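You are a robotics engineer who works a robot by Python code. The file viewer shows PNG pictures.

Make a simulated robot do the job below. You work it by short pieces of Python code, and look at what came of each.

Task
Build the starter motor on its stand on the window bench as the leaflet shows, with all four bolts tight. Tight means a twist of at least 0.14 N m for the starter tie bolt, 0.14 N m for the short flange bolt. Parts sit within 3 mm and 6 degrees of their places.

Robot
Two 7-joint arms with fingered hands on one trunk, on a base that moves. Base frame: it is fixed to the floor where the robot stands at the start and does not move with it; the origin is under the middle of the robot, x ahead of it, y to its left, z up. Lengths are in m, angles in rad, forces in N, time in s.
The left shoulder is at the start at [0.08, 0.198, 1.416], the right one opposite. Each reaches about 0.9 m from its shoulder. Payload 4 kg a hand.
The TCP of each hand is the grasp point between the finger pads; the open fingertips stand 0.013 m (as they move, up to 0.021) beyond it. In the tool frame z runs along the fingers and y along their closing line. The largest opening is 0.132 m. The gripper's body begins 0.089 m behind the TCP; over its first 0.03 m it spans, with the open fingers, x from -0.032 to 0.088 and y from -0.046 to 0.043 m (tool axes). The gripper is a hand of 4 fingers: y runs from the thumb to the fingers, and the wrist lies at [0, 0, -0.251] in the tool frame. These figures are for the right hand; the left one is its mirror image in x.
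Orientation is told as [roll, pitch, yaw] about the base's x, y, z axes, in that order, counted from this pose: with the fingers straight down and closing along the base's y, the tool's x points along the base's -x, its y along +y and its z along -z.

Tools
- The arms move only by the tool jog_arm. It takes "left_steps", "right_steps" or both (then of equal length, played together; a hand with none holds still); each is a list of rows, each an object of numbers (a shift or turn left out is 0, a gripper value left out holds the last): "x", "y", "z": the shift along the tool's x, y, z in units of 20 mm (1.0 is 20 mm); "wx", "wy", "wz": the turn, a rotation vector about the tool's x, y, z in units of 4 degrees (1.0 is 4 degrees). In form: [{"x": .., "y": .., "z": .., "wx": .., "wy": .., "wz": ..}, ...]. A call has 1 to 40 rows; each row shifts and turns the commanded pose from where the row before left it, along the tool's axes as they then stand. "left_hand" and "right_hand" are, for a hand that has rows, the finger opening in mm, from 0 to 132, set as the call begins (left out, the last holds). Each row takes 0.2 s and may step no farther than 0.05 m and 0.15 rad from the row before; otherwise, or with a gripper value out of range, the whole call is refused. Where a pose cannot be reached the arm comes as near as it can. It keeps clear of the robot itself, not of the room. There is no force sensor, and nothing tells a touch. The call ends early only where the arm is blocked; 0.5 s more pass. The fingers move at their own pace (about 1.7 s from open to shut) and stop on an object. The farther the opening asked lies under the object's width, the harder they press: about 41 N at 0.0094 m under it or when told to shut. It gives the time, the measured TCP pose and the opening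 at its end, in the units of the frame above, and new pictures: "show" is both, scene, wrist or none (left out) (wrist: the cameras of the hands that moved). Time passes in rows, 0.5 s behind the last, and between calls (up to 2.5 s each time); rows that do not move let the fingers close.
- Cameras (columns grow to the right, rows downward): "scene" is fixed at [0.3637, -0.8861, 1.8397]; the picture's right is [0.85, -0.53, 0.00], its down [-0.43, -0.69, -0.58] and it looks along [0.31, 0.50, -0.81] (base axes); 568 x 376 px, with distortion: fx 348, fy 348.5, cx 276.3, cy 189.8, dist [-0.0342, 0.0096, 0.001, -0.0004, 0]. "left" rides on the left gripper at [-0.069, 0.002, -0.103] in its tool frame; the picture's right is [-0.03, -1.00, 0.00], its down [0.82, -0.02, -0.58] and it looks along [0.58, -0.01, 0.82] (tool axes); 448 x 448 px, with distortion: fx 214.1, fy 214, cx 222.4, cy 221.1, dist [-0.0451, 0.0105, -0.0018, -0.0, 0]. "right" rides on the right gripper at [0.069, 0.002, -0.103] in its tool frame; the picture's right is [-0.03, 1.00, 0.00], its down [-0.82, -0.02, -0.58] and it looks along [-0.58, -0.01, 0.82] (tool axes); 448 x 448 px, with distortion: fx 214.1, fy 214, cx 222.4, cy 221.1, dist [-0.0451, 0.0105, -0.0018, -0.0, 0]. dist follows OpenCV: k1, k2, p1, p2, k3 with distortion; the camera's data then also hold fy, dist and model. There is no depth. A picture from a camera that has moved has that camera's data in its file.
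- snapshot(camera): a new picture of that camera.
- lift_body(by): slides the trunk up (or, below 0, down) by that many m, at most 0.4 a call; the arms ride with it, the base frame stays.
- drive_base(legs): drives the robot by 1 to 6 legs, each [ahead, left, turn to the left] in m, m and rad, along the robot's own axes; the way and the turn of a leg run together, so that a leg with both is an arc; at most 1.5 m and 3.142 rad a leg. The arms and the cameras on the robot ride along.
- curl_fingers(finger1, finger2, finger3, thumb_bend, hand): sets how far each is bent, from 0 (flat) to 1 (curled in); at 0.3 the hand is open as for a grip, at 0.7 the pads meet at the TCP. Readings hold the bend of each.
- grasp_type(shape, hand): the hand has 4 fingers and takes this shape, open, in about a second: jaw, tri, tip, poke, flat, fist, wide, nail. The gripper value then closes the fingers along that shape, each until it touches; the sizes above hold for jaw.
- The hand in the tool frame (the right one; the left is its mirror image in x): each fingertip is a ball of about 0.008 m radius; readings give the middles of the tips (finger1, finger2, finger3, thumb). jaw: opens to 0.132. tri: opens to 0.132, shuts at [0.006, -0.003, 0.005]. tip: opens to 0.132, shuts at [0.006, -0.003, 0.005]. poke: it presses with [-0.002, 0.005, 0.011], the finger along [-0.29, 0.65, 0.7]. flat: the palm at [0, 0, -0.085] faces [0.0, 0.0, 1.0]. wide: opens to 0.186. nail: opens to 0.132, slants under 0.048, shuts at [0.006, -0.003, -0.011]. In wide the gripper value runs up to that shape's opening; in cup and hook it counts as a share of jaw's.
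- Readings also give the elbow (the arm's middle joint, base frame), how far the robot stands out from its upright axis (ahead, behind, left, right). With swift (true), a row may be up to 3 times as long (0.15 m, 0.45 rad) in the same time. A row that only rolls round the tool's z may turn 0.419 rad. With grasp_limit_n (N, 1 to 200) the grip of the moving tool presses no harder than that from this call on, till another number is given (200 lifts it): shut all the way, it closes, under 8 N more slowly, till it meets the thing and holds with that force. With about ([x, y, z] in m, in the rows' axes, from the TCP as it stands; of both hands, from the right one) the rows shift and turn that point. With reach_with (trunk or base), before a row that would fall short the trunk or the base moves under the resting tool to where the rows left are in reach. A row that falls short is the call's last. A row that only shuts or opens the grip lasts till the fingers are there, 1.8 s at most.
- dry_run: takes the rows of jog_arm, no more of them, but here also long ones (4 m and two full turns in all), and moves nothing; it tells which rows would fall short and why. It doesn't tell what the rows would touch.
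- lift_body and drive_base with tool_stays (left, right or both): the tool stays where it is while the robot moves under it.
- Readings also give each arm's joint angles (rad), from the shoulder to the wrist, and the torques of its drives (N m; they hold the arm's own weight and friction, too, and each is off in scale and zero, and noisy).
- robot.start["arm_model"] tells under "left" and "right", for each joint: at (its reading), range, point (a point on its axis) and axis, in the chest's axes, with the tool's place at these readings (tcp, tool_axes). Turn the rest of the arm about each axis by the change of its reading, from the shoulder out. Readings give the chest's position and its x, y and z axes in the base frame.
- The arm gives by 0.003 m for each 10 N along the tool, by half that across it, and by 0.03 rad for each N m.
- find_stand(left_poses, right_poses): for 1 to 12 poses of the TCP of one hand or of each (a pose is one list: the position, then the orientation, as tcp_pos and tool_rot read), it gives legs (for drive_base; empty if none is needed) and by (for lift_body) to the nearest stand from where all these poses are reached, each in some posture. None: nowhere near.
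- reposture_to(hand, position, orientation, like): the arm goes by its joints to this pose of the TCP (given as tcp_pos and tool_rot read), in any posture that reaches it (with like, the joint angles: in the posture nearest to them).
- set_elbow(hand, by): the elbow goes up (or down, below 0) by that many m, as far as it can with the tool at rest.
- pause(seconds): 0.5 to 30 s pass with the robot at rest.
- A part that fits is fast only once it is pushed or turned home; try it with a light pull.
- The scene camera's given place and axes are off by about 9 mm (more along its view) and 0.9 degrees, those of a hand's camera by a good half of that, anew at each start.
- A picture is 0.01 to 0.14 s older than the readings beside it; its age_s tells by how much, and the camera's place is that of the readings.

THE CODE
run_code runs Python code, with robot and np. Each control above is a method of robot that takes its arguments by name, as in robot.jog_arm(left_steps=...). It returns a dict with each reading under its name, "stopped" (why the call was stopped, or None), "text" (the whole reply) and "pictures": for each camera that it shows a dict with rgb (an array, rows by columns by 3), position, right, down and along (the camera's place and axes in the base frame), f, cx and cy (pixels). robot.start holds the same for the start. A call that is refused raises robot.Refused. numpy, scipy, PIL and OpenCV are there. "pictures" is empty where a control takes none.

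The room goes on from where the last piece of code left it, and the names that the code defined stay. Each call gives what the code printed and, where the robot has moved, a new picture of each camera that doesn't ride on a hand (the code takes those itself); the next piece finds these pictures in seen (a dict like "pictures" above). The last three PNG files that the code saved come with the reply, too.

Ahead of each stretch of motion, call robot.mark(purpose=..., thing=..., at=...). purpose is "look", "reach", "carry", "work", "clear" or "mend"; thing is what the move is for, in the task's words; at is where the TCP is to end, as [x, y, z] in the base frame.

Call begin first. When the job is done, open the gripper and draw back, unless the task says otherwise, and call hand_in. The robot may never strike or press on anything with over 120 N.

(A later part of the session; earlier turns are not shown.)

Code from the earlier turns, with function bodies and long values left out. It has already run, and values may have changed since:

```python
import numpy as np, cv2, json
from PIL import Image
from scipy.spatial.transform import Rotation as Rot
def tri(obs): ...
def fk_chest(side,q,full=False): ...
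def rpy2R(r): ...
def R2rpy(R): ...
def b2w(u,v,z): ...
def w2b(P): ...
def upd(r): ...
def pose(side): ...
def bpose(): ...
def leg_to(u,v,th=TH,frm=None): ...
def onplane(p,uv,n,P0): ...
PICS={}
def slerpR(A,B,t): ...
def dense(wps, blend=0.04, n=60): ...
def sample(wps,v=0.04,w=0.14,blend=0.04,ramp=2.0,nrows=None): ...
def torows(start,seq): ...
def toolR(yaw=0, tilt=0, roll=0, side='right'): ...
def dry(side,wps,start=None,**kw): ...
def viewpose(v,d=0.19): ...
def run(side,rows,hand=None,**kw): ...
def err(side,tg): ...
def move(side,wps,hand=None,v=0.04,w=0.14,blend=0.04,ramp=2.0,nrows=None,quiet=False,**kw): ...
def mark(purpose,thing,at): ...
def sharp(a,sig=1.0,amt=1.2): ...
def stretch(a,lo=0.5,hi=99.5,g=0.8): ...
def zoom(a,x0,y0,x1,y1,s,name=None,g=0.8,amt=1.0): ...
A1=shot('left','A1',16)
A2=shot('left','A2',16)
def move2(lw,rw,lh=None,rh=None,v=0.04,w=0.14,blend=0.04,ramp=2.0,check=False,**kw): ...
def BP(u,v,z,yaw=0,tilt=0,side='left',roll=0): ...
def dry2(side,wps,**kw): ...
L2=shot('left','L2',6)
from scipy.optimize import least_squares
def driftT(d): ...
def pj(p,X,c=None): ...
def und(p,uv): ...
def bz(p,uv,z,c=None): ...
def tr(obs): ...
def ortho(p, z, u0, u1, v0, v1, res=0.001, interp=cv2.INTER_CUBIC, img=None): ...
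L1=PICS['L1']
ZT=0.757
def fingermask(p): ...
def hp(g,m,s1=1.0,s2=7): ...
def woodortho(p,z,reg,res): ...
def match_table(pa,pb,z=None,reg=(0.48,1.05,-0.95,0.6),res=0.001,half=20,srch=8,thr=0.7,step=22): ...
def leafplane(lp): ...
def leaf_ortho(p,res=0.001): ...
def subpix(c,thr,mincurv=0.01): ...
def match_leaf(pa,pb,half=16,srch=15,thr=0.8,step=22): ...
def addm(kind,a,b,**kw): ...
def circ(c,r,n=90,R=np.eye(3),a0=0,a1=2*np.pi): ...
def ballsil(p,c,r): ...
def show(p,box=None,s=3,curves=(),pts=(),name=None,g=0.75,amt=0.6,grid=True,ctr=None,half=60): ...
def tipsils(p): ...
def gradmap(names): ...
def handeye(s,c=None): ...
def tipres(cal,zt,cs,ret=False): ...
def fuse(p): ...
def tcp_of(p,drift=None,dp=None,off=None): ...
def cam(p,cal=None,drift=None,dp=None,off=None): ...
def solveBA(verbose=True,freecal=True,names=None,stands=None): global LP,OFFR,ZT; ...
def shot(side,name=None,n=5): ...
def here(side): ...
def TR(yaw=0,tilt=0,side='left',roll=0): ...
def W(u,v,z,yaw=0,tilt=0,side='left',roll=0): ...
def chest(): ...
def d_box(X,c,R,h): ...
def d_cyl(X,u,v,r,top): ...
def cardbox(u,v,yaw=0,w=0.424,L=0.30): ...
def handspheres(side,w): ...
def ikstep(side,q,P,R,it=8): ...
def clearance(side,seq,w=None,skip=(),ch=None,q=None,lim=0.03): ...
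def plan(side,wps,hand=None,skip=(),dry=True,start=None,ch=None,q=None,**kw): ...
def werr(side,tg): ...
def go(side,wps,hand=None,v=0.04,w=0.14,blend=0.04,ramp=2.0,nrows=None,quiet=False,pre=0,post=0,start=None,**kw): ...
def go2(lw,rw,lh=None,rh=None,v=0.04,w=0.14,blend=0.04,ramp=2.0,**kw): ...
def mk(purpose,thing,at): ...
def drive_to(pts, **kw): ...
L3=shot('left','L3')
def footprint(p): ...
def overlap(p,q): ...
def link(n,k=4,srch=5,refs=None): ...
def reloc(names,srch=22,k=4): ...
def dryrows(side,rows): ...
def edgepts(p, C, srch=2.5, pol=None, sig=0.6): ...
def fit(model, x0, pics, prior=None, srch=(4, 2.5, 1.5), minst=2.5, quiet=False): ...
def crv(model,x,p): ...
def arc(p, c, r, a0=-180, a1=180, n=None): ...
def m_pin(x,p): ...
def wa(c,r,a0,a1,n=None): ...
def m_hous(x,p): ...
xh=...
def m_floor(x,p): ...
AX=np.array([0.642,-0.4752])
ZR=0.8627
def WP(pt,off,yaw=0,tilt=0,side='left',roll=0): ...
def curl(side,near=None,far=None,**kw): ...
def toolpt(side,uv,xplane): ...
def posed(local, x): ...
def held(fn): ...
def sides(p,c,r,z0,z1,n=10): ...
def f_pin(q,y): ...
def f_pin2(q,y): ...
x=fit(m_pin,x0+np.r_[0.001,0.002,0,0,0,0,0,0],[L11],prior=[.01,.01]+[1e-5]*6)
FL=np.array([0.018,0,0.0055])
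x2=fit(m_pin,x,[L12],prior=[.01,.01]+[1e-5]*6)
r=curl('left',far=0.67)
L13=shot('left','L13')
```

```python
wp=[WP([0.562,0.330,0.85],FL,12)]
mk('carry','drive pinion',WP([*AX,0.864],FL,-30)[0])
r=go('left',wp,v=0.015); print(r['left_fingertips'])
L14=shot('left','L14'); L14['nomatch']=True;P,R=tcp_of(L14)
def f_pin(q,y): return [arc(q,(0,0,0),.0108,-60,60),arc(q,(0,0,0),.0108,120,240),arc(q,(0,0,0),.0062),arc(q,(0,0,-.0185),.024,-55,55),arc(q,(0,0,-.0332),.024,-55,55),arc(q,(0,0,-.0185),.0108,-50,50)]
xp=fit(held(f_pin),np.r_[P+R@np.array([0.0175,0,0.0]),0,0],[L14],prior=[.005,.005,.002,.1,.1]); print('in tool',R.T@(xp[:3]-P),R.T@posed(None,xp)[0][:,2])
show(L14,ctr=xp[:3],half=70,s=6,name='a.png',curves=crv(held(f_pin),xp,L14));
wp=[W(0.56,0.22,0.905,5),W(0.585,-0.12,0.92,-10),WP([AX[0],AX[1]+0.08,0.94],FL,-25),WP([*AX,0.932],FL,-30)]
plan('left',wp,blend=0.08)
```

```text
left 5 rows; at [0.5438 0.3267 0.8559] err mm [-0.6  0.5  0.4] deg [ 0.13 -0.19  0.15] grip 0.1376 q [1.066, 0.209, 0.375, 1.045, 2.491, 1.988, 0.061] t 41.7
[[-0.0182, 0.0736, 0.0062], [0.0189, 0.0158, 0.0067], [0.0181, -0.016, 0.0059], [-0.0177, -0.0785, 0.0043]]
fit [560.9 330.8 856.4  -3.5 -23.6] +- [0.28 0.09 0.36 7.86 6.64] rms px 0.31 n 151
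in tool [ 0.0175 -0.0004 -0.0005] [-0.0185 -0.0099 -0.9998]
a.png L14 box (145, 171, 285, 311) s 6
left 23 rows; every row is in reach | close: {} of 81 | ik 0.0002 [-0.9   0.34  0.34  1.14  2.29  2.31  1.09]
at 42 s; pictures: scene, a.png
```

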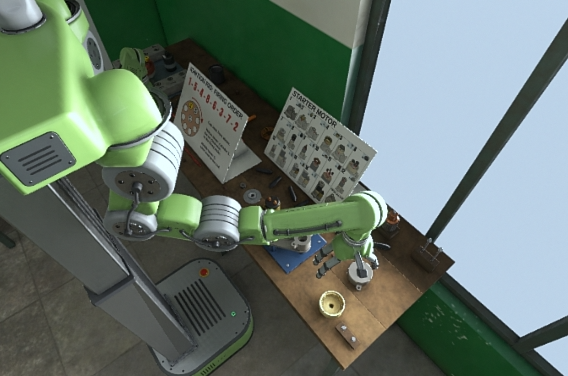

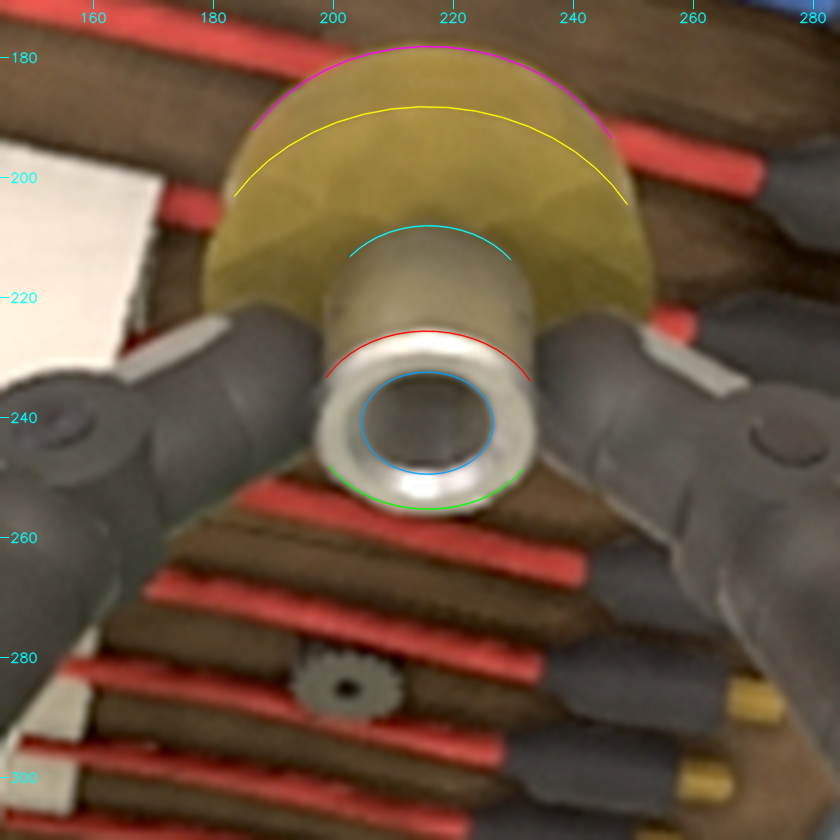

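```python
r=go('left',wp,blend=0.08,ramp=3); print(r['left_fingertips'])
```

```text
left 24 rows; at [ 0.6249 -0.4682  0.9391] err mm [-1.5 -2.   1.6] deg [ 0.02  0.14 -0.05] grip 0.1376 q [-0.901, 0.335, 0.335, 1.178, 2.274, 2.342, 1.077] t 47.5
[[-0.0182, 0.0736, 0.0062], [0.0189, 0.0158, 0.0067], [0.0181, -0.016, 0.0059], [-0.0177, -0.0785, 0.0043]]
at 48 s; pictures: scene
```

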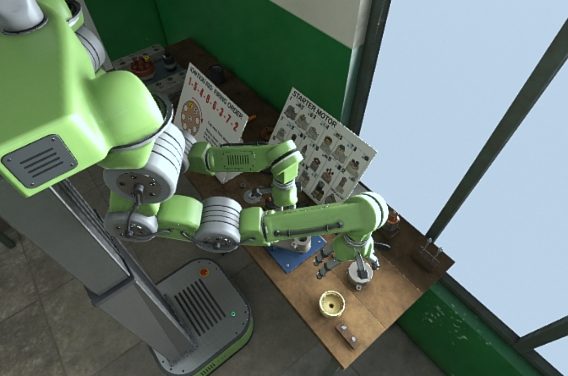

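```python
L15=shot('left','L15'); R4=shot('right','R4'); P,R=tcp_of(L15)
x0=np.r_[P+R@np.array([0.0175,0,-0.0005]),0,0]
show(L15,name='a.png',curves=crv(held(f_pin),x0,L15)+crv(m_hous,xh,L15));show(R4,ctr=[*AX,0.88],half=70,s=8,name='b.png',curves=crv(held(f_pin),x0,R4)+crv(m_hous,xh,R4));
```

```text
a.png L15 box (0, 0, 448, 448) s 3
b.png R4 box (223, 224, 363, 364) s 8
at 48 s; pictures: a.png, b.png
```

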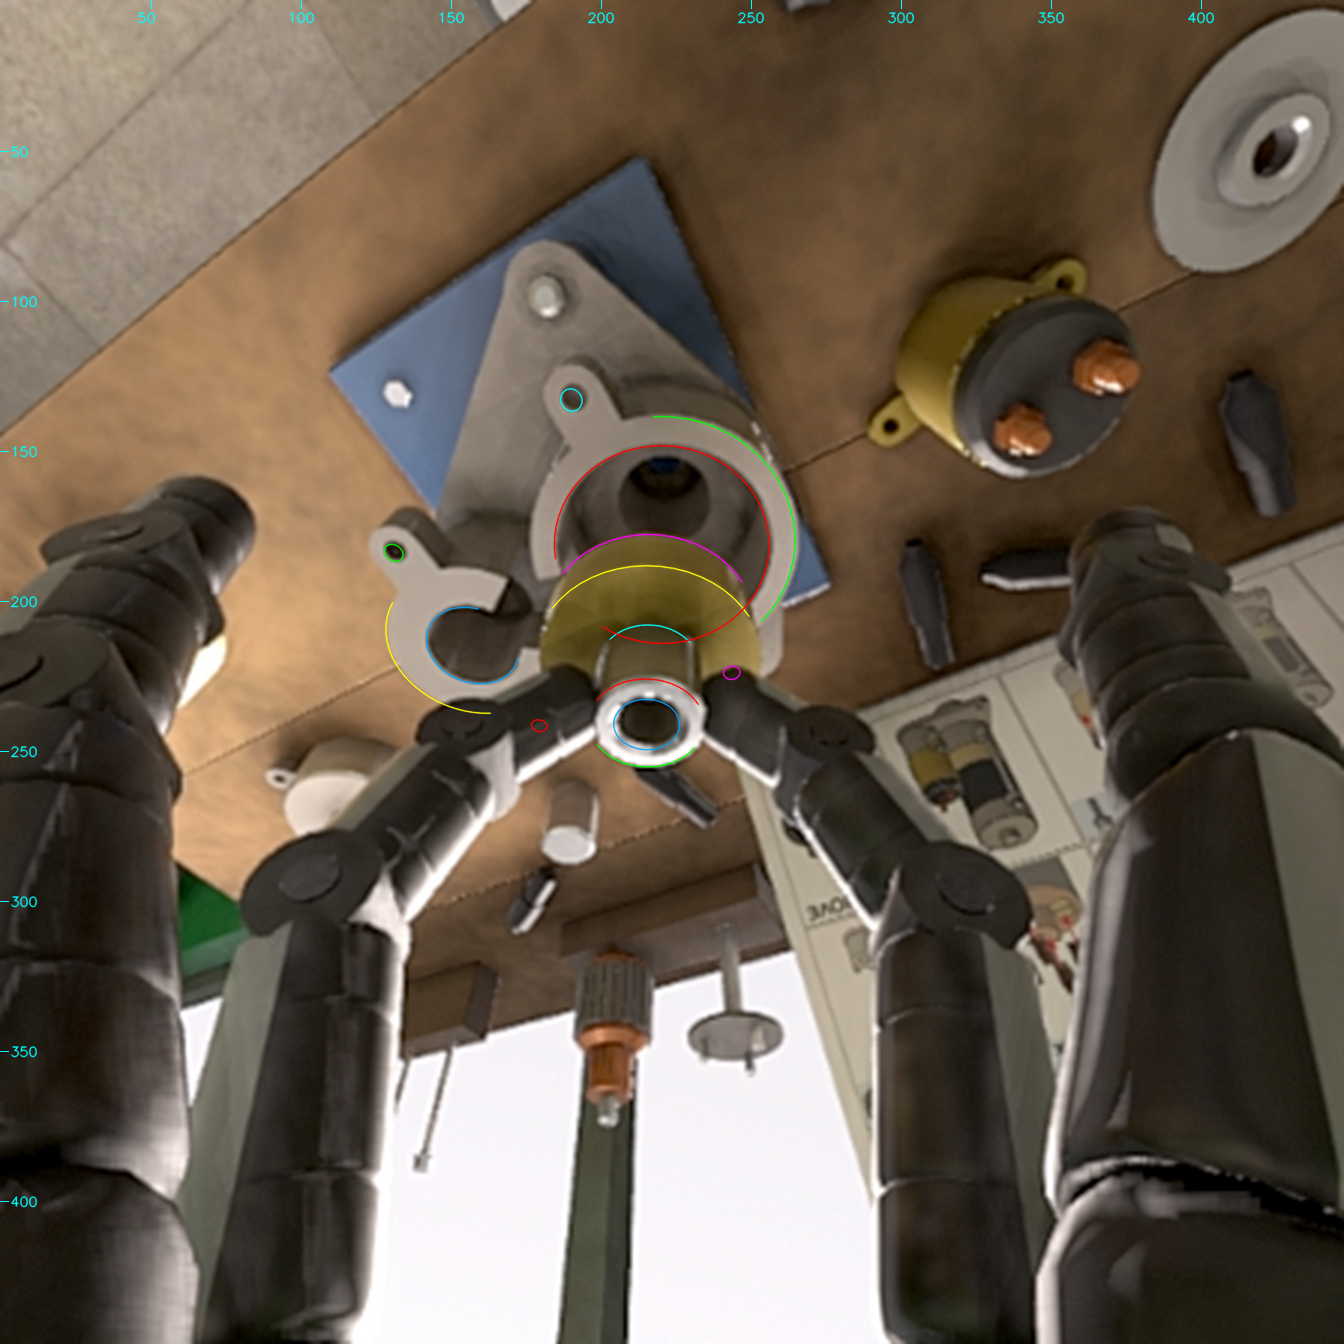

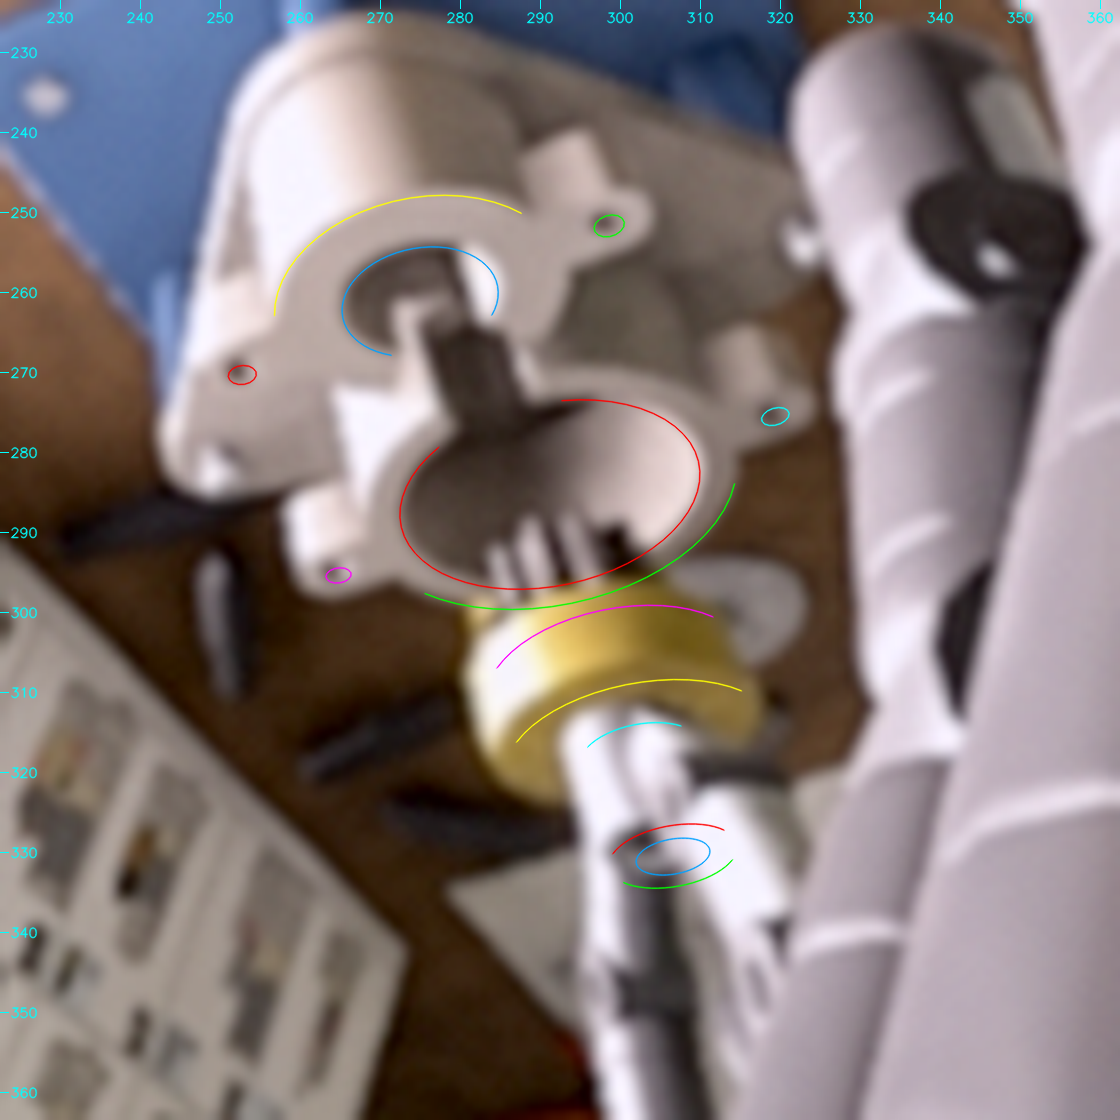

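```python
def m_rim(x,p,side=None):
    return m_hous(np.r_[x,xh[4:]],p)
def vis_h(keep):
    def m(x,p):
        c=m_hous(np.r_[x,xh[4:]],p); return [c[i] for i in keep]
    return m
print(xh[:4])
fit(vis_h([0,1,2,3,5,7]),xh[:4],[L15],prior=[.01,.01,.01,.02]); fit(vis_h([2,3,4,5,6,7]),xh[:4],[R4],prior=[.01,.01,.001,.02])
def m2(x,p):
    k=1+x[5]; Rr,t=posed(None,x); q={'_o':Rr.T@(cam(p)[0]-t)}
    if p['side']=='left': cs=[c*k for c in f_pin(q,None)]+[c*k for c in sides(q,(0,0),.024,-.032,-.02)]
    else: cs=[c*k for c in [arc(q,(0,0,-.0185),.024,-90,90),arc(q,(0,0,-.0332),.024,-70,70)]+sides(q,(0,0),.024,-.032,-.02)]
    return [c@Rr.T+t for c in cs]
xq=fit(m2,np.r_[x0,0],[L15,R4],prior=[.01,.01,.01,.1,.1,.05]); print('in tool',R.T@(xq[:3]-P),R.T@posed(None,xq)[0][:,2])
show(R4,ctr=[*AX,0.9],half=40,s=14,name='b.png',curves=crv(m2,xq,R4));show(L15,ctr=[*AX,0.9],half=70,s=8,name='a.png',curves=crv(m2,xq,L15));
```

```text
[ 0.642  -0.4752  0.8627 -0.0022]
fit [ 641.8 -474.2  863.4   -4.9] +- [0.12 0.1  0.22 2.09] rms px 0.23 n 160
fit [ 642.6 -475.8  862.1  -18.2] +- [0.36 0.8  0.76 5.24] rms px 0.36 n 130
fit [ 642.1 -477.6  936.2  -13.2    1.7   20.9] +- [0.13 0.09 0.18 5.   6.06 2.77] rms px 0.36 n 240
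in tool [ 0.0196 -0.0004  0.0029] [-0.0074 -0.0114 -0.9999]
b.png R4 box (257, 265, 337, 345) s 14
a.png L15 box (149, 136, 289, 276) s 8
at 48 s; pictures: b.png, a.png
```

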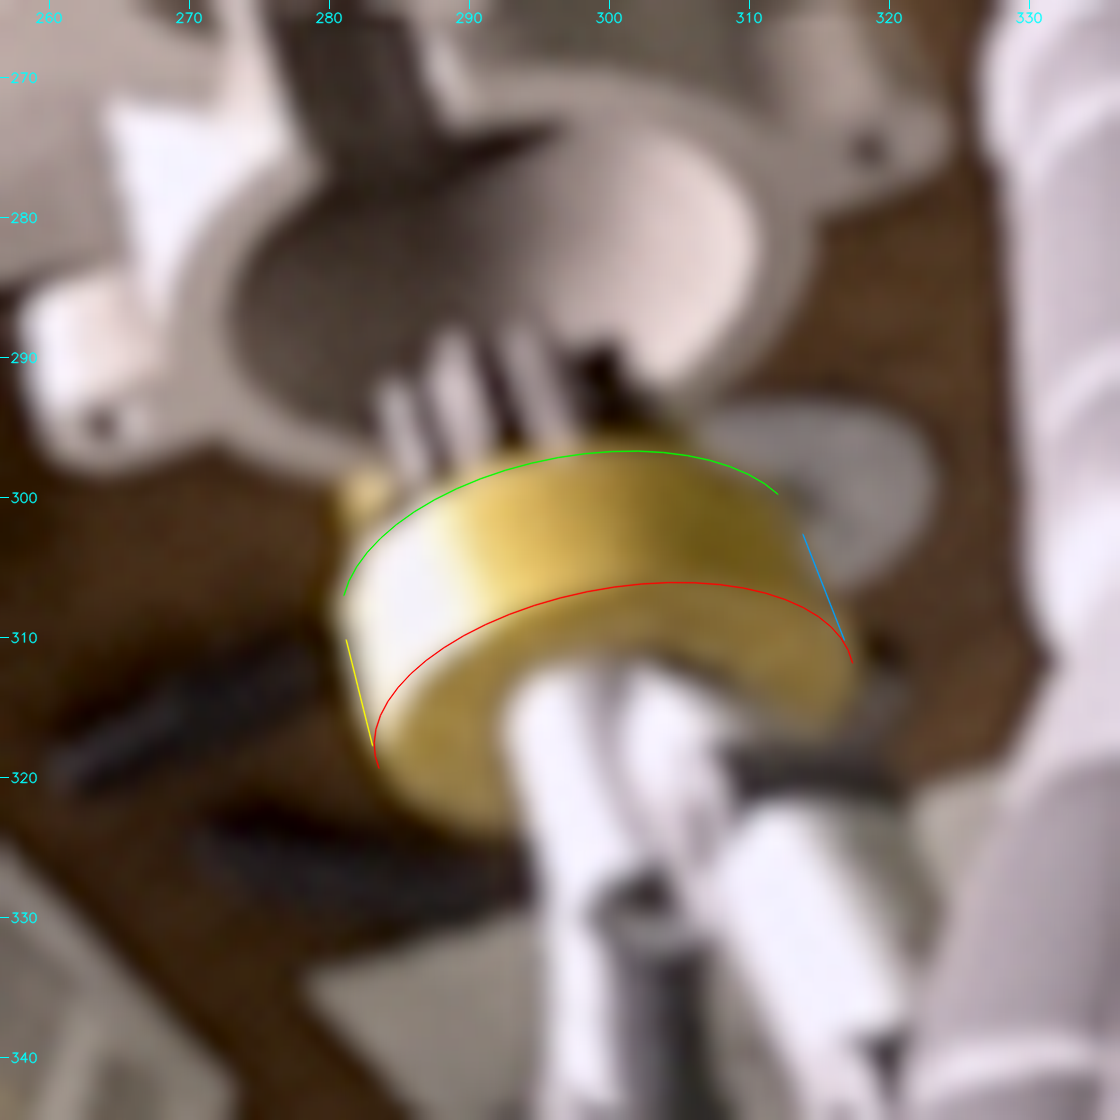

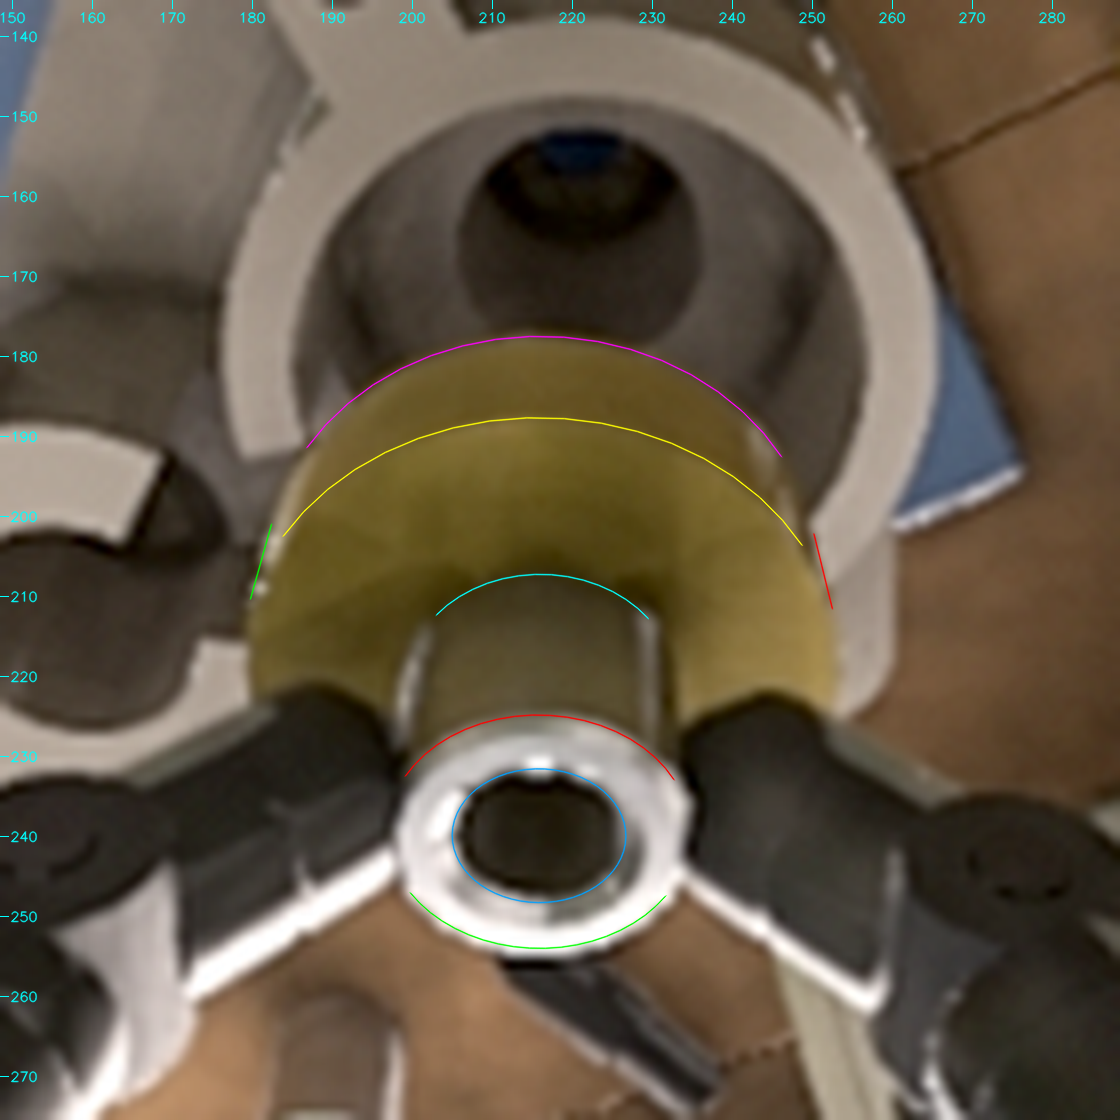

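```python
off=np.array([0.0186,-0.0003,0.0065]); T=np.array([0.6418,-0.4742])
wp=[WP([*T,0.915],off,-30),WP([*T,0.879],off,-30)]
go('left',wp,v=0.015,blend=0.01);
```

```text
left 6 rows; at [ 0.6251 -0.4657  0.885 ] err mm [-0.5 -0.6 -0.5] deg [-0.03 -0.05 -0.17] grip 0.1376 q [-0.897, 0.363, 0.209, 1.134, 2.421, 2.105, 1.22] t 49.0
at 49 s; pictures: scene
```

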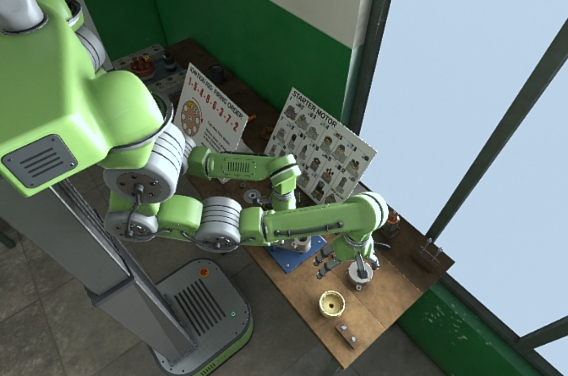

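```python
L16=shot('left','L16'); R5=shot('right','R5'); P,R=tcp_of(L16)
def m_h2(x,p):
    u,v,z,yaw=x; ri,ro,d,rs,rso,e1,e2,rh=xh[4:]; Z=Rot.from_euler('z',yaw).as_matrix(); c=np.array([u,v,z]); T=lambda C:C@Z.T+c
    return [T(wa((0,0,0),ri,90,215)),T(wa((0,0,0),ro,90,160)),T(wa((0,0,0),ro,200,230)),T(wa((-e1,0,0),rh,0,360,16)),T(wa((-e2,-d,0),rh,0,360,16))]
xr=fit(m_h2,xh[:4],[L16],prior=[.01,.01,.002,.005]); print('pinion axis',P+R@off,'housing',xr)
x0=np.r_[P+R@np.array([0.0175,0,-0.0005]),0,0]
show(L16,ctr=[*AX,0.86],half=110,s=5,name='a.png',curves=crv(held(f_pin),x0,L16)+crv(m_h2,xr,L16));show(R5,ctr=[*AX,0.87],half=45,s=12,name='b.png',curves=crv(m_hous,xh,R5));
```

```text
fit [ 641.5 -475.1  862.9   -3.1] +- [0.12 0.15 0.37 2.68] rms px 0.28 n 71
pinion axis [ 0.6413 -0.4748  0.8785] housing [ 0.6415 -0.4751  0.8629 -0.0031]
a.png L16 box (106, 108, 326, 328) s 5
b.png R5 box (247, 244, 337, 334) s 12
at 49 s; pictures: a.png, b.png
```

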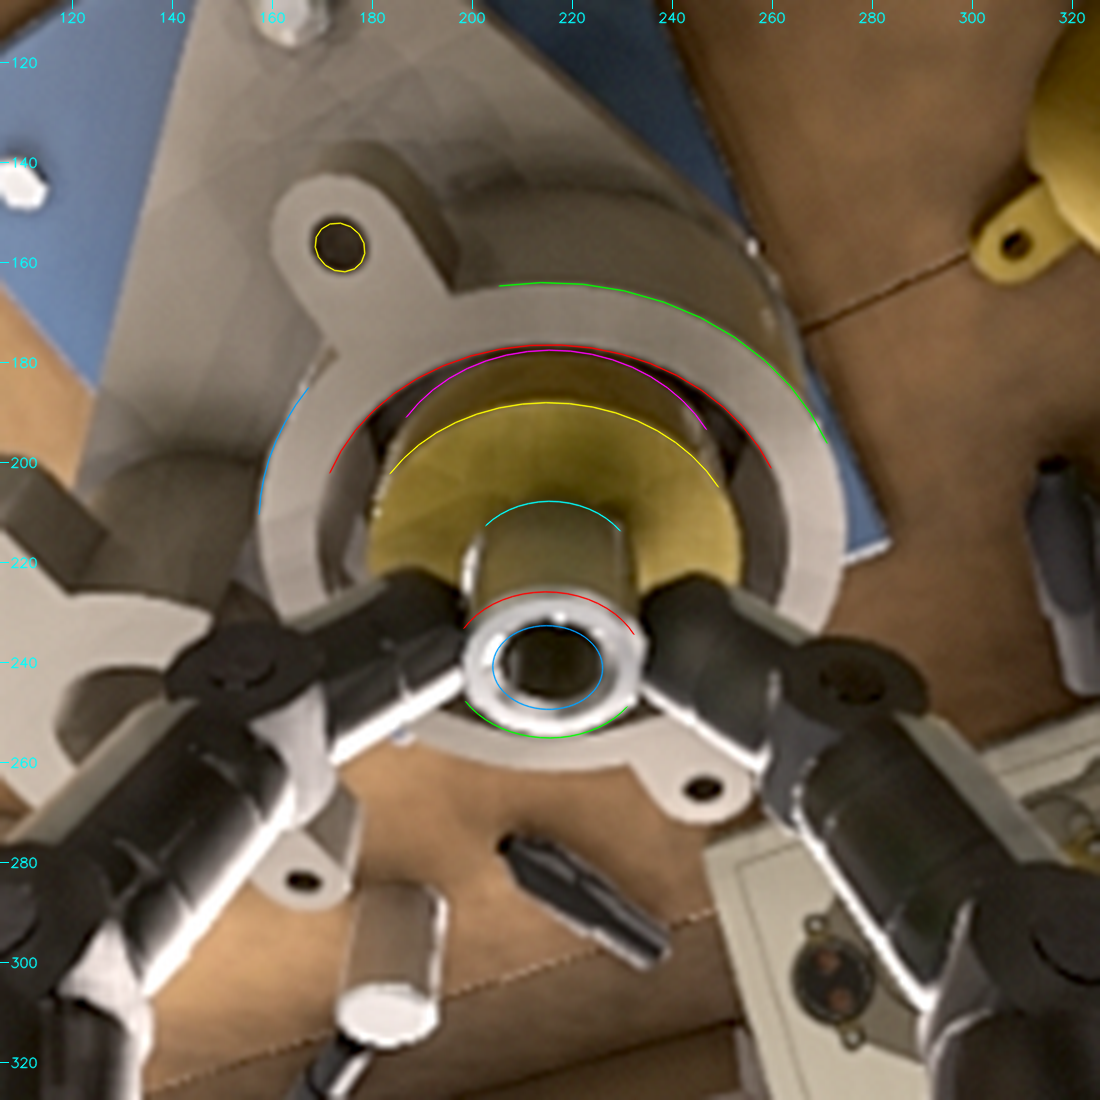

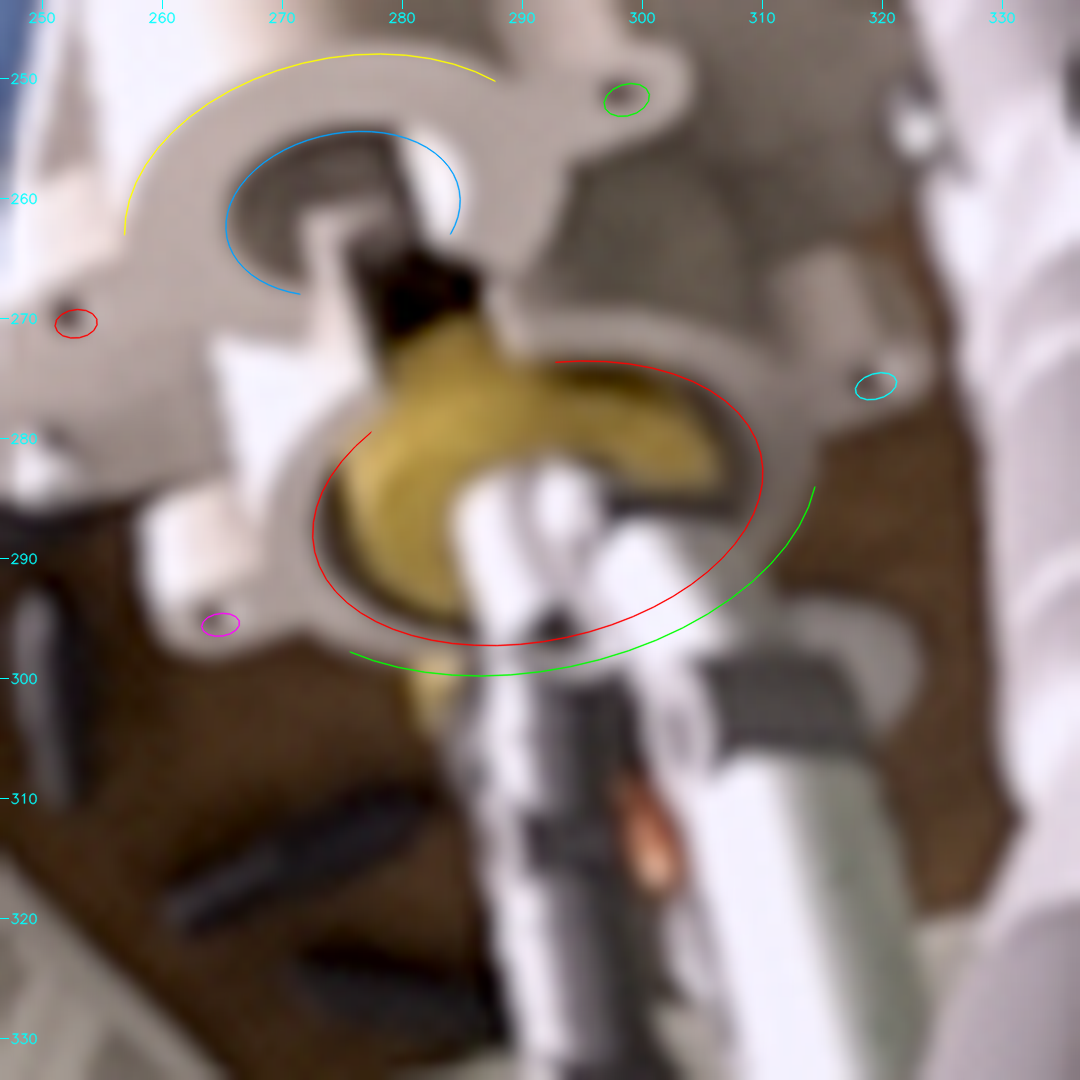

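```python
wp=[WP([0.6415,-0.4751,0.8662],off,-30)]
r=go('left',wp,v=0.008); print(r['left_fingertips'])
mk('clear','drive pinion',wp[-1][0])
curl('left',far=0.61);
```

```text
left 4 rows; at [ 0.625  -0.4648  0.8732] err mm [-0.2  1.3  0.5] deg [-0.13 -0.06 -0.19] grip 0.1376 q [-0.895, 0.374, 0.183, 1.115, 2.452, 2.051, 1.251] t 50.1
[[-0.0182, 0.0736, 0.0062], [0.0189, 0.0158, 0.0067], [0.0181, -0.016, 0.0059], [-0.0177, -0.0785, 0.0043]]
left tips [[-0.0182, 0.0736, 0.0062], [0.0181, 0.0229, 0.0062], [0.0176, -0.0226, 0.0059], [-0.0177, -0.0785, 0.0043]] bend [0.3, 0.61, 0.61, 0.3] shape fingers grip 0.1374 t 51.0
at 51 s; pictures: scene
```

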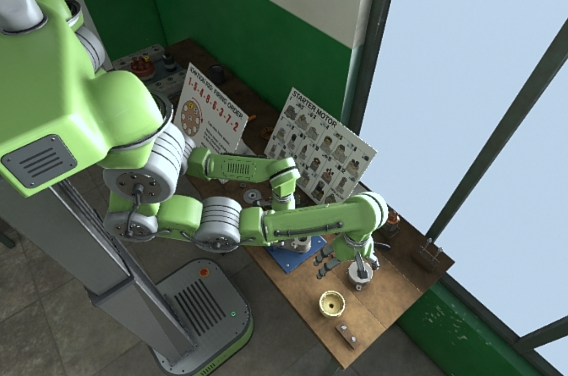

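```python
L17=shot('left','L17'); P,R=tcp_of(L17)
x0=np.r_[*AX,0.855,0,0]
show(L17,ctr=[*AX,0.86],half=90,s=6,name='a.png',curves=crv(held(f_pin),x0,L17)+crv(m_h2,xh[:4],L17));
```

```text
a.png L17 box (122, 138, 302, 318) s 6
at 51 s; pictures: a.png
```

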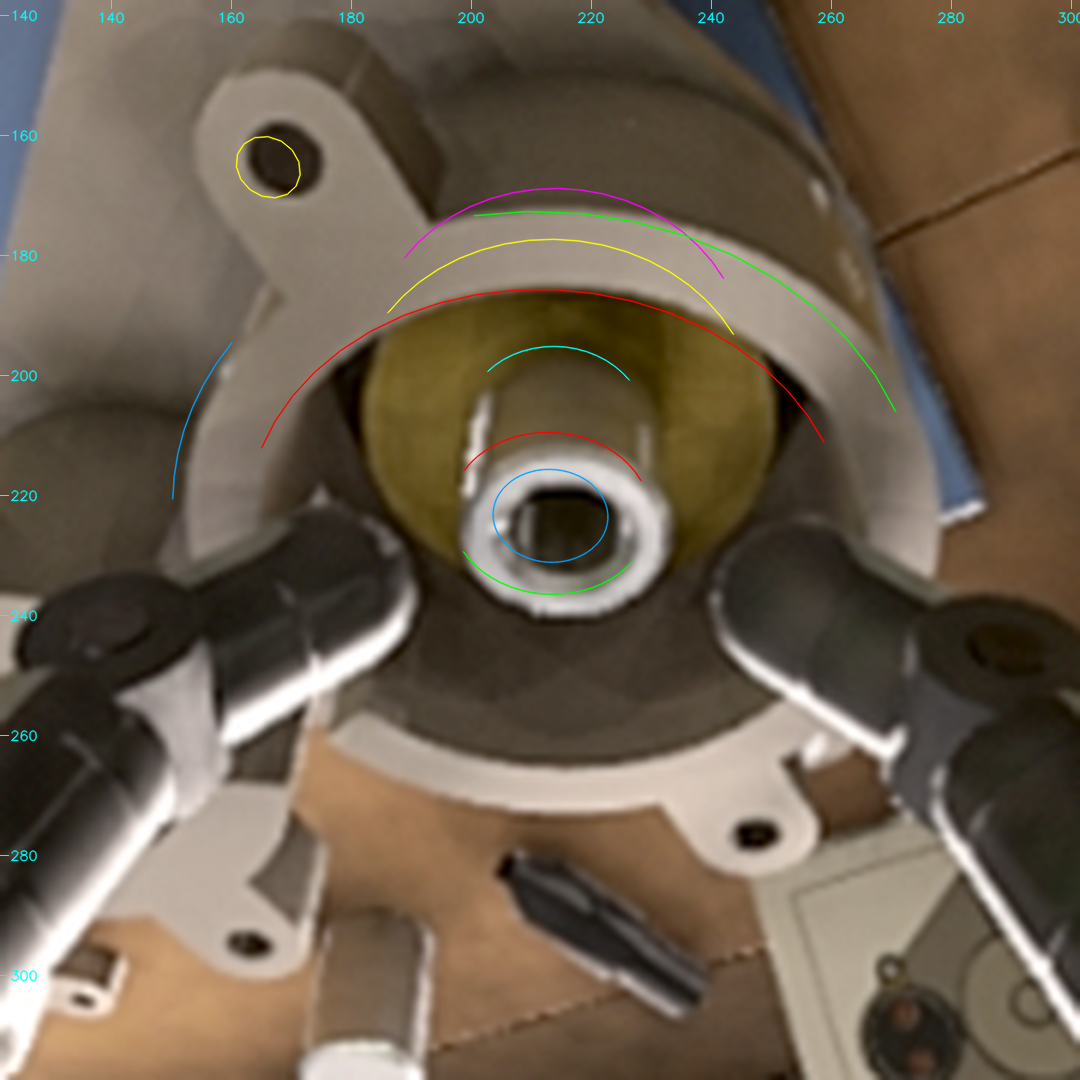

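```python
def reg(p,curves,srch=(4,2.5,1.5),sp=0.0008,sr=0.002,quiet=False):
    # refine the picture's own pose against known curves
    un=lambda c:(c if isinstance(c,tuple) else (c,None))
    for s in srch:
        E=[]
        for c in curves:
            c,m=un(c); e,n,st=edgepts(p,c,s); E.append((c,e,n,(st>2.5)*np.minimum(1,st/12)**0.5*(1 if m is None else m)))
        def res(dp):
            cc=cam(p,dp=dp); R=[]
            for c,e,n,w in E:
                d=((pj(p,c,cc)-e)*n).sum(1)/0.4; R.append(w*d/(1+(d/1.5)**2)**0.35*0.4)
            return np.concatenate(R+[dp[:3]/sp,dp[3:]/sr])
        so=least_squares(res,p['dp'],x_scale=0.001); p['dp']=so.x
    r=so.fun[:-6]; r=r[r!=0]
    if not quiet: print('reg',p['name'],(p['dp']*1000).round(1),'rms px',round(float(r.std()),2),len(r))
reg(L17,m_h2(xh[:4],L17))
wp=[WP([0.6415,-0.4751,0.895],off,-30),W(0.635,-0.45,0.925,-60)]
plan('left',wp,blend=0.02)
mk('reach','shift fork',[0.55,-0.27,0.80])
go('left',wp,blend=0.02);
```

```text
reg L17 [-0.1 -1.6 -0.3  0.3 -0.1 -0.3] rms px 0.34 71
left 7 rows; every row is in reach | close: {('hand', 'motor'): (0.017, 0), ('hand', 'boss'): (0.007, 0), ('hand', 'solenoid'): (0.014, 0)} of 9 | ik 0.0003 [-0.86  0.29  0.37  1.16  2.31  2.29  0.55]
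left 7 rows; at [ 0.6356 -0.4489  0.9251] err mm [0.6 1.1 0.1] deg [ 0.19 -0.15  0.23] grip 0.1374 q [-0.862, 0.29, 0.367, 1.159, 2.306, 2.283, 0.557] t 52.7
at 53 s; pictures: scene
```

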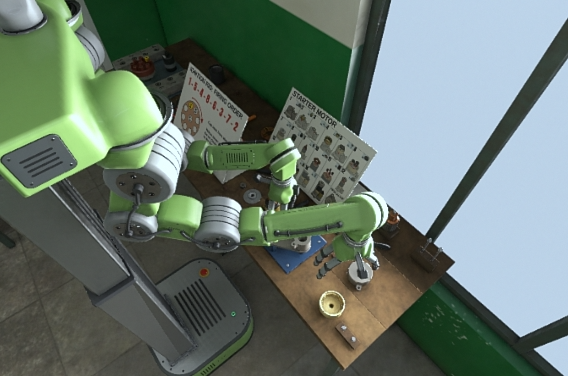

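```python
L18=shot('left','L18',8); R6=shot('right','R6')
reg(L18,[m_hous(xh,L18)[i] for i in (0,1,2,4,5,7)])
show(L18,ctr=[AX[0],AX[1]-0.025,0.86],half=85,s=7,name='a.png',curves=[m_hous(xh,L18)[i] for i in (2,4,5,7)],g=0.6)
c=[0.55,-0.255,0.765]
ims=[show(p,ctr=c,half=45,s=7) for p in (L1,L2,L3,PICS['R0'])]
Image.fromarray(np.vstack([np.hstack(ims[:2]),np.hstack(ims[2:])])).save('b.png')
```

```text
reg L18 [ 0.4 -0.9 -0.4  0.2 -0.  -0.2] rms px 0.28 147
a.png L18 box (108, 133, 278, 303) s 7
at 53 s; pictures: a.png, b.png
```

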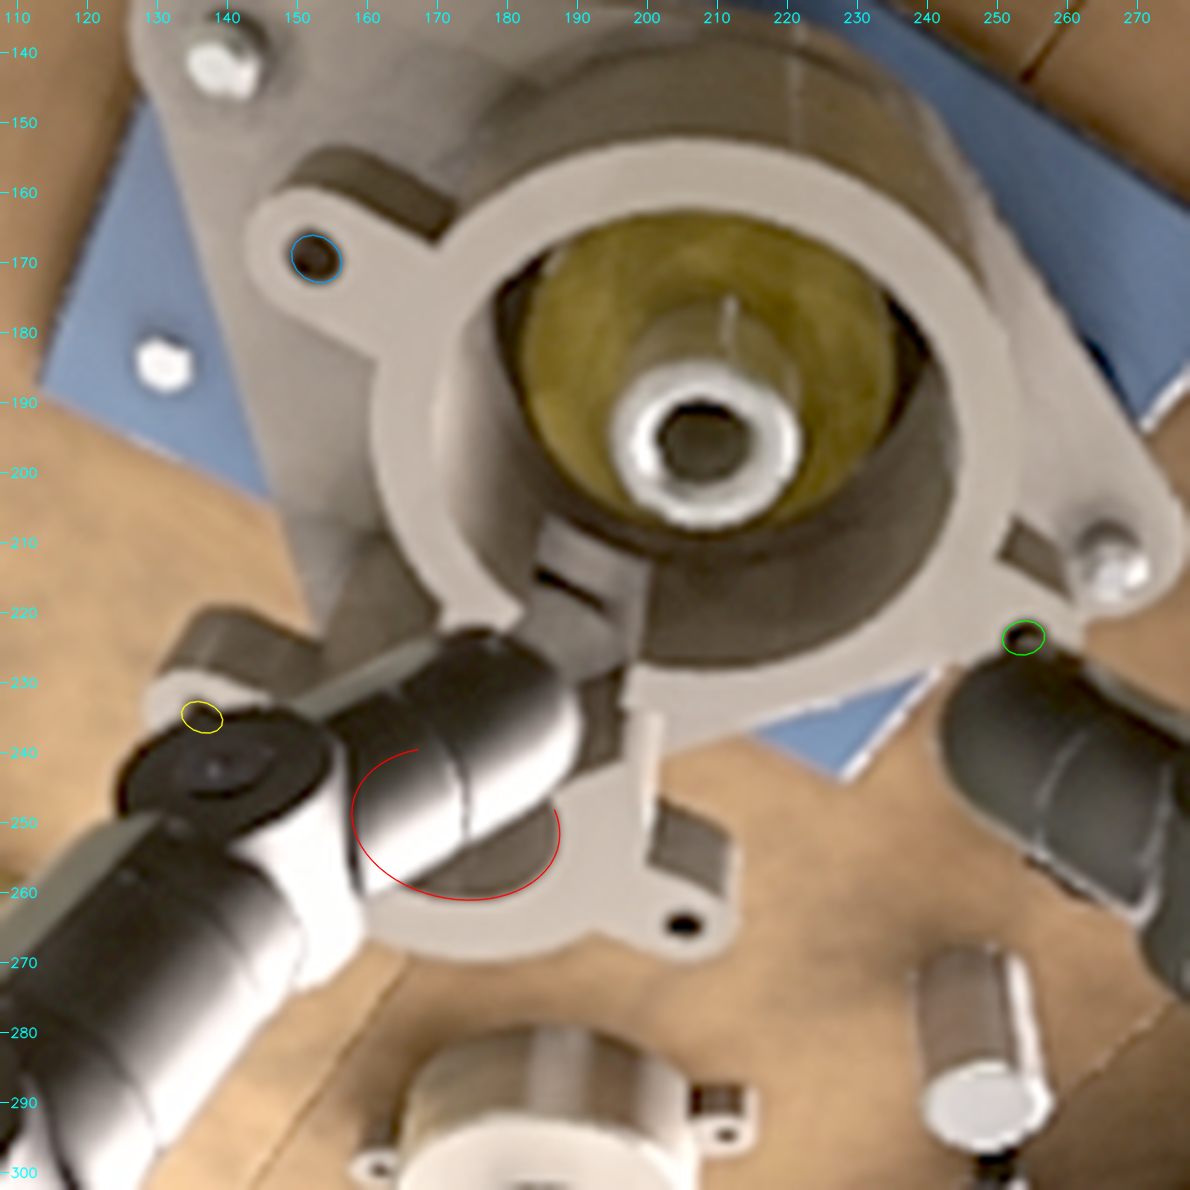

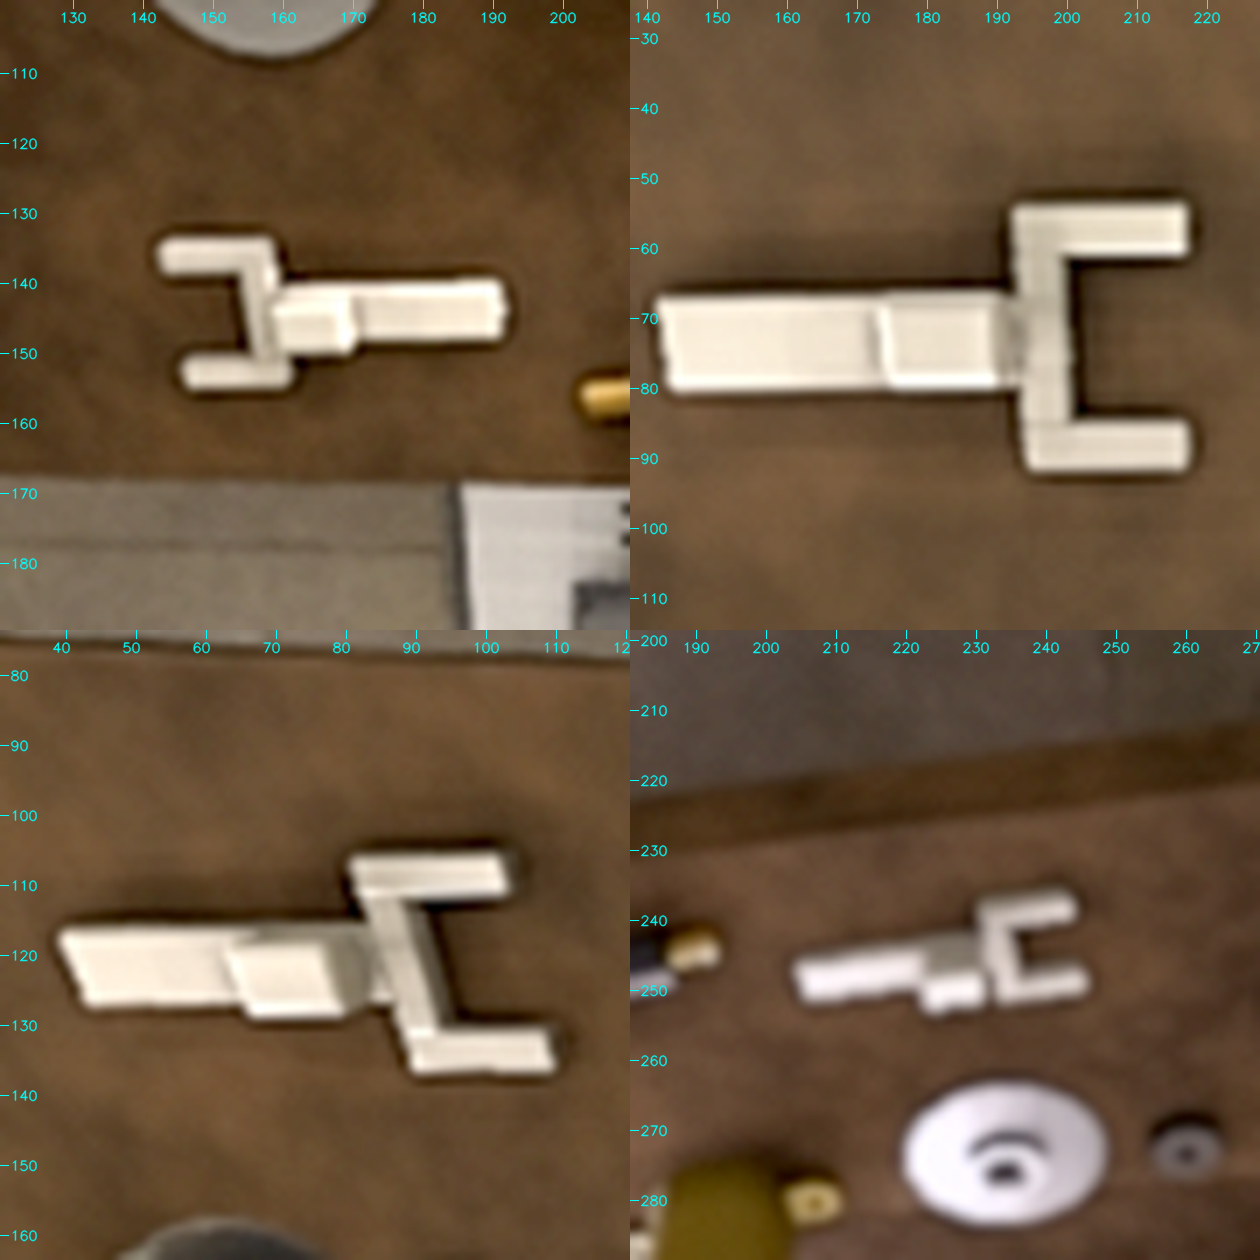

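```python
def m_ps(x,p):
    u,v,zt,zc,k=x; k=1+k
    return [arc(p,(u,v,zt),.0108*k),arc(p,(u,v,zc),.024*k,70,140),arc(p,(u,v,zc),.024*k,220,290)]
xs=fit(m_ps,[*AX,0.859,0.84,0.01],[L17,L18],prior=[.01,.01,.01,.01,.05])
A0=np.array([*AX,ZR])
for n,a,b in [('slot in +u',(331.3,91),(200,212.7)),('slot in -u',(328,104.3),(186,206)),('slot out -u',(333.5,105.5),(183.8,213.3)),('cradle in -u',(336,106),(183.5,215.5))]:
    X,e=tr([(L1,a),(L18,b)]); print(n,((X-A0)*1000).round(1),e)
for n,uv in [('a',(171,218)),('b',(182,219.5)),('c',(197.5,227.7)),('d',(197,234)),('e',(187,246)),('f',(197,241.5))]: print(n,((bz(L18,uv,ZR)-A0)*1000).round(1))
for n,uv in [('a',(339.3,91.7)),('b',(345.5,91)),('c',(335,106)),('d',(340,108)),('e',(353.3,87)),('f',(359,93)),('g',(355.5,108.5)),('h',(345,112.5))]: print(n,((bz(L1,uv,ZR)-A0)*1000).round(1))
def seg(a,b,n=8,m=0.12): a=np.array(a,float);b=np.array(b,float); return np.linspace(a+(b-a)*m,b-(b-a)*m,n)
def fork_local(y,o):
    # origin: under the block's centre, on the bottom face; +y toward the prongs
    w,hl,L,bl,hb,c0,pw,pe,wo,hp=y
    sx=1 if o[0]>0 else -1; out=[]
    near=lambda xx,h,y0,y1,sgn: seg((xx,y0,0 if (o[0]-xx)*sgn>0 else h),(xx,y1,0 if (o[0]-xx)*sgn>0 else h))
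    for s in (-1,1):
        out+=[near(s*w,hl,-L,-bl-.004,s),near(s*wo,hp,c0,pe,s),near(s*(wo-pw),hp,c0+pw+.003,pe,-s)]
        zz=0 if o[1]>pe else hp
        out+=[seg((s*wo,pe,zz),(s*(wo-pw),pe,zz),4,.3)]
        zz=0 if o[1]<c0 else hp
        out+=[seg((s*wo,c0,zz),(s*(w+.003),c0,zz),5,.15)]
    zz=0 if o[1]<-L else hl; out+=[seg((-w,-L,zz),(w,-L,zz),6,.2)]
    zz=0 if o[1]>c0+pw else hp; out+=[seg((-wo+pw,c0+pw,zz),(wo-pw,c0+pw,zz),8,.2)]
    out+=[seg((-sx*w,-bl,hb),(-sx*w,bl,hb),6,.2),seg((-w,-bl,hb),(w,-bl,hb),6,.2),seg((-w,bl,hb),(w,bl,hb),6,.2)]
    return out
def m_fork(x,p):
    Z=Rot.from_euler('z',x[2]).as_matrix(); t=np.array([x[0],x[1],ZT]); return [c@Z.T+t for c in fork_local(x[3:],Z.T@(cam(p)[0]-t))]
print(bz(L2,(181.5,73.5),ZT+.018),bz(L2,(142,73.5),ZT+.007),bz(L2,(192.5,56),ZT+.007),bz(L2,(217,57),ZT+.007),bz(L2,(217,54),ZT+.007),bz(L2,(217,91.5),ZT+.007),tr([(L2,(181.5,73.5)),(L3,(72,123.3)),(L1,(164.5,146)),(PICS['R0'],(226.7,250))]))
```

```text
fit [ 642.3 -475.2  858.5  839.     2.3] +- [0.17 0.16 0.35 0.54 5.66] rms px 0.35 n 164
slot in +u [  7.6 -30.7 -25.6] [[np.float64(-0.0), np.float64(-0.0)], [np.float64(-0.0), np.float64(0.0)]]
slot in -u [ -8.3 -29.6 -22.9] [[np.float64(-0.1), np.float64(-0.1)], [np.float64(-0.1), np.float64(0.1)]]
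slot out -u [ -8.2 -32.7 -13.5] [[np.float64(-0.4), np.float64(-0.4)], [np.float64(-0.7), np.float64(0.4)]]
cradle in -u [ -8.1 -34.6 -11.5] [[np.float64(-0.9), np.float64(-0.8)], [np.float64(-1.4), np.float64(0.9)]]
a [-17.5 -33.4   0. ]
b [ -8.6 -29.8   0. ]
c [  7.2 -30.5   0. ]
d [ 10.3 -37.2   0. ]
e [  9.1 -55.3   0. ]
f [ 14.6 -45.2   0. ]
a [  8.3 -29.6   0. ]
b [  9.4 -37.3   0. ]
c [ -7.9 -29.2   0. ]
d [ -9.9 -36.5   0. ]
e [ 14.1 -45.7   0. ]
f [  8.  -55.4   0. ]
g [ -9.6 -57.4   0. ]
h [-14.9 -45.    0. ]
[ 0.5524 -0.2558  0.7781] [ 0.5537 -0.3033  0.7671] [ 0.5357 -0.2442  0.7671] [ 0.5357 -0.2169  0.7671] [ 0.533  -0.217   0.7671] [ 0.5694 -0.2162  0.7671] (array([ 0.5528, -0.256 ,  0.7774]), [[np.float64(-0.1), np.float64(0.4)], [np.float64(-0.5), np.float64(0.2)], [np.float64(-0.4), np.float64(-0.0)], [np.float64(-0.1), np.float64(-0.4)]])
at 53 s; pictures: none, as the robot has not moved
```

```python
xk=fit(m_fork,[0.5525,-0.256,0.012,0.006,0.007,0.047,0.0075,0.0173,0.012,0.006,0.039,0.018,0.006],[L1,L2,L3],prior=[.005,.005,.05]+[.004]*10,srch=(2.5,1.5,1.2))
ims=[show(p,ctr=c,half=45,s=7,curves=crv(m_fork,xk,p)) for p in (L1,L2,L3,PICS['R0'])]
Image.fromarray(np.vstack([np.hstack(ims[:2]),np.hstack(ims[2:])])).save('b.png')
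a=cv2.rotate(A2['rgb'],cv2.ROTATE_180); b=cv2.rotate(A1['rgb'],cv2.ROTATE_180)
Image.fromarray(np.hstack([np.array(zoom(a,165,105,240,175,10,g=1.3)),np.array(zoom(a,255,105,330,175,10,g=1.3))])).save('a.png')
```

```text
fit [ 552.5 -256.1   34.3    6.3    7.    46.8    8.9   18.2   12.6    6.4   39.4   18.3    7.8] +- [0.08 0.22 2.62 0.12 0.68 0.42 0.17 0.5  0.31 0.2  0.33 0.14 0.52] rms px 0.24 n 282
at 53 s; pictures: b.png, a.png
```

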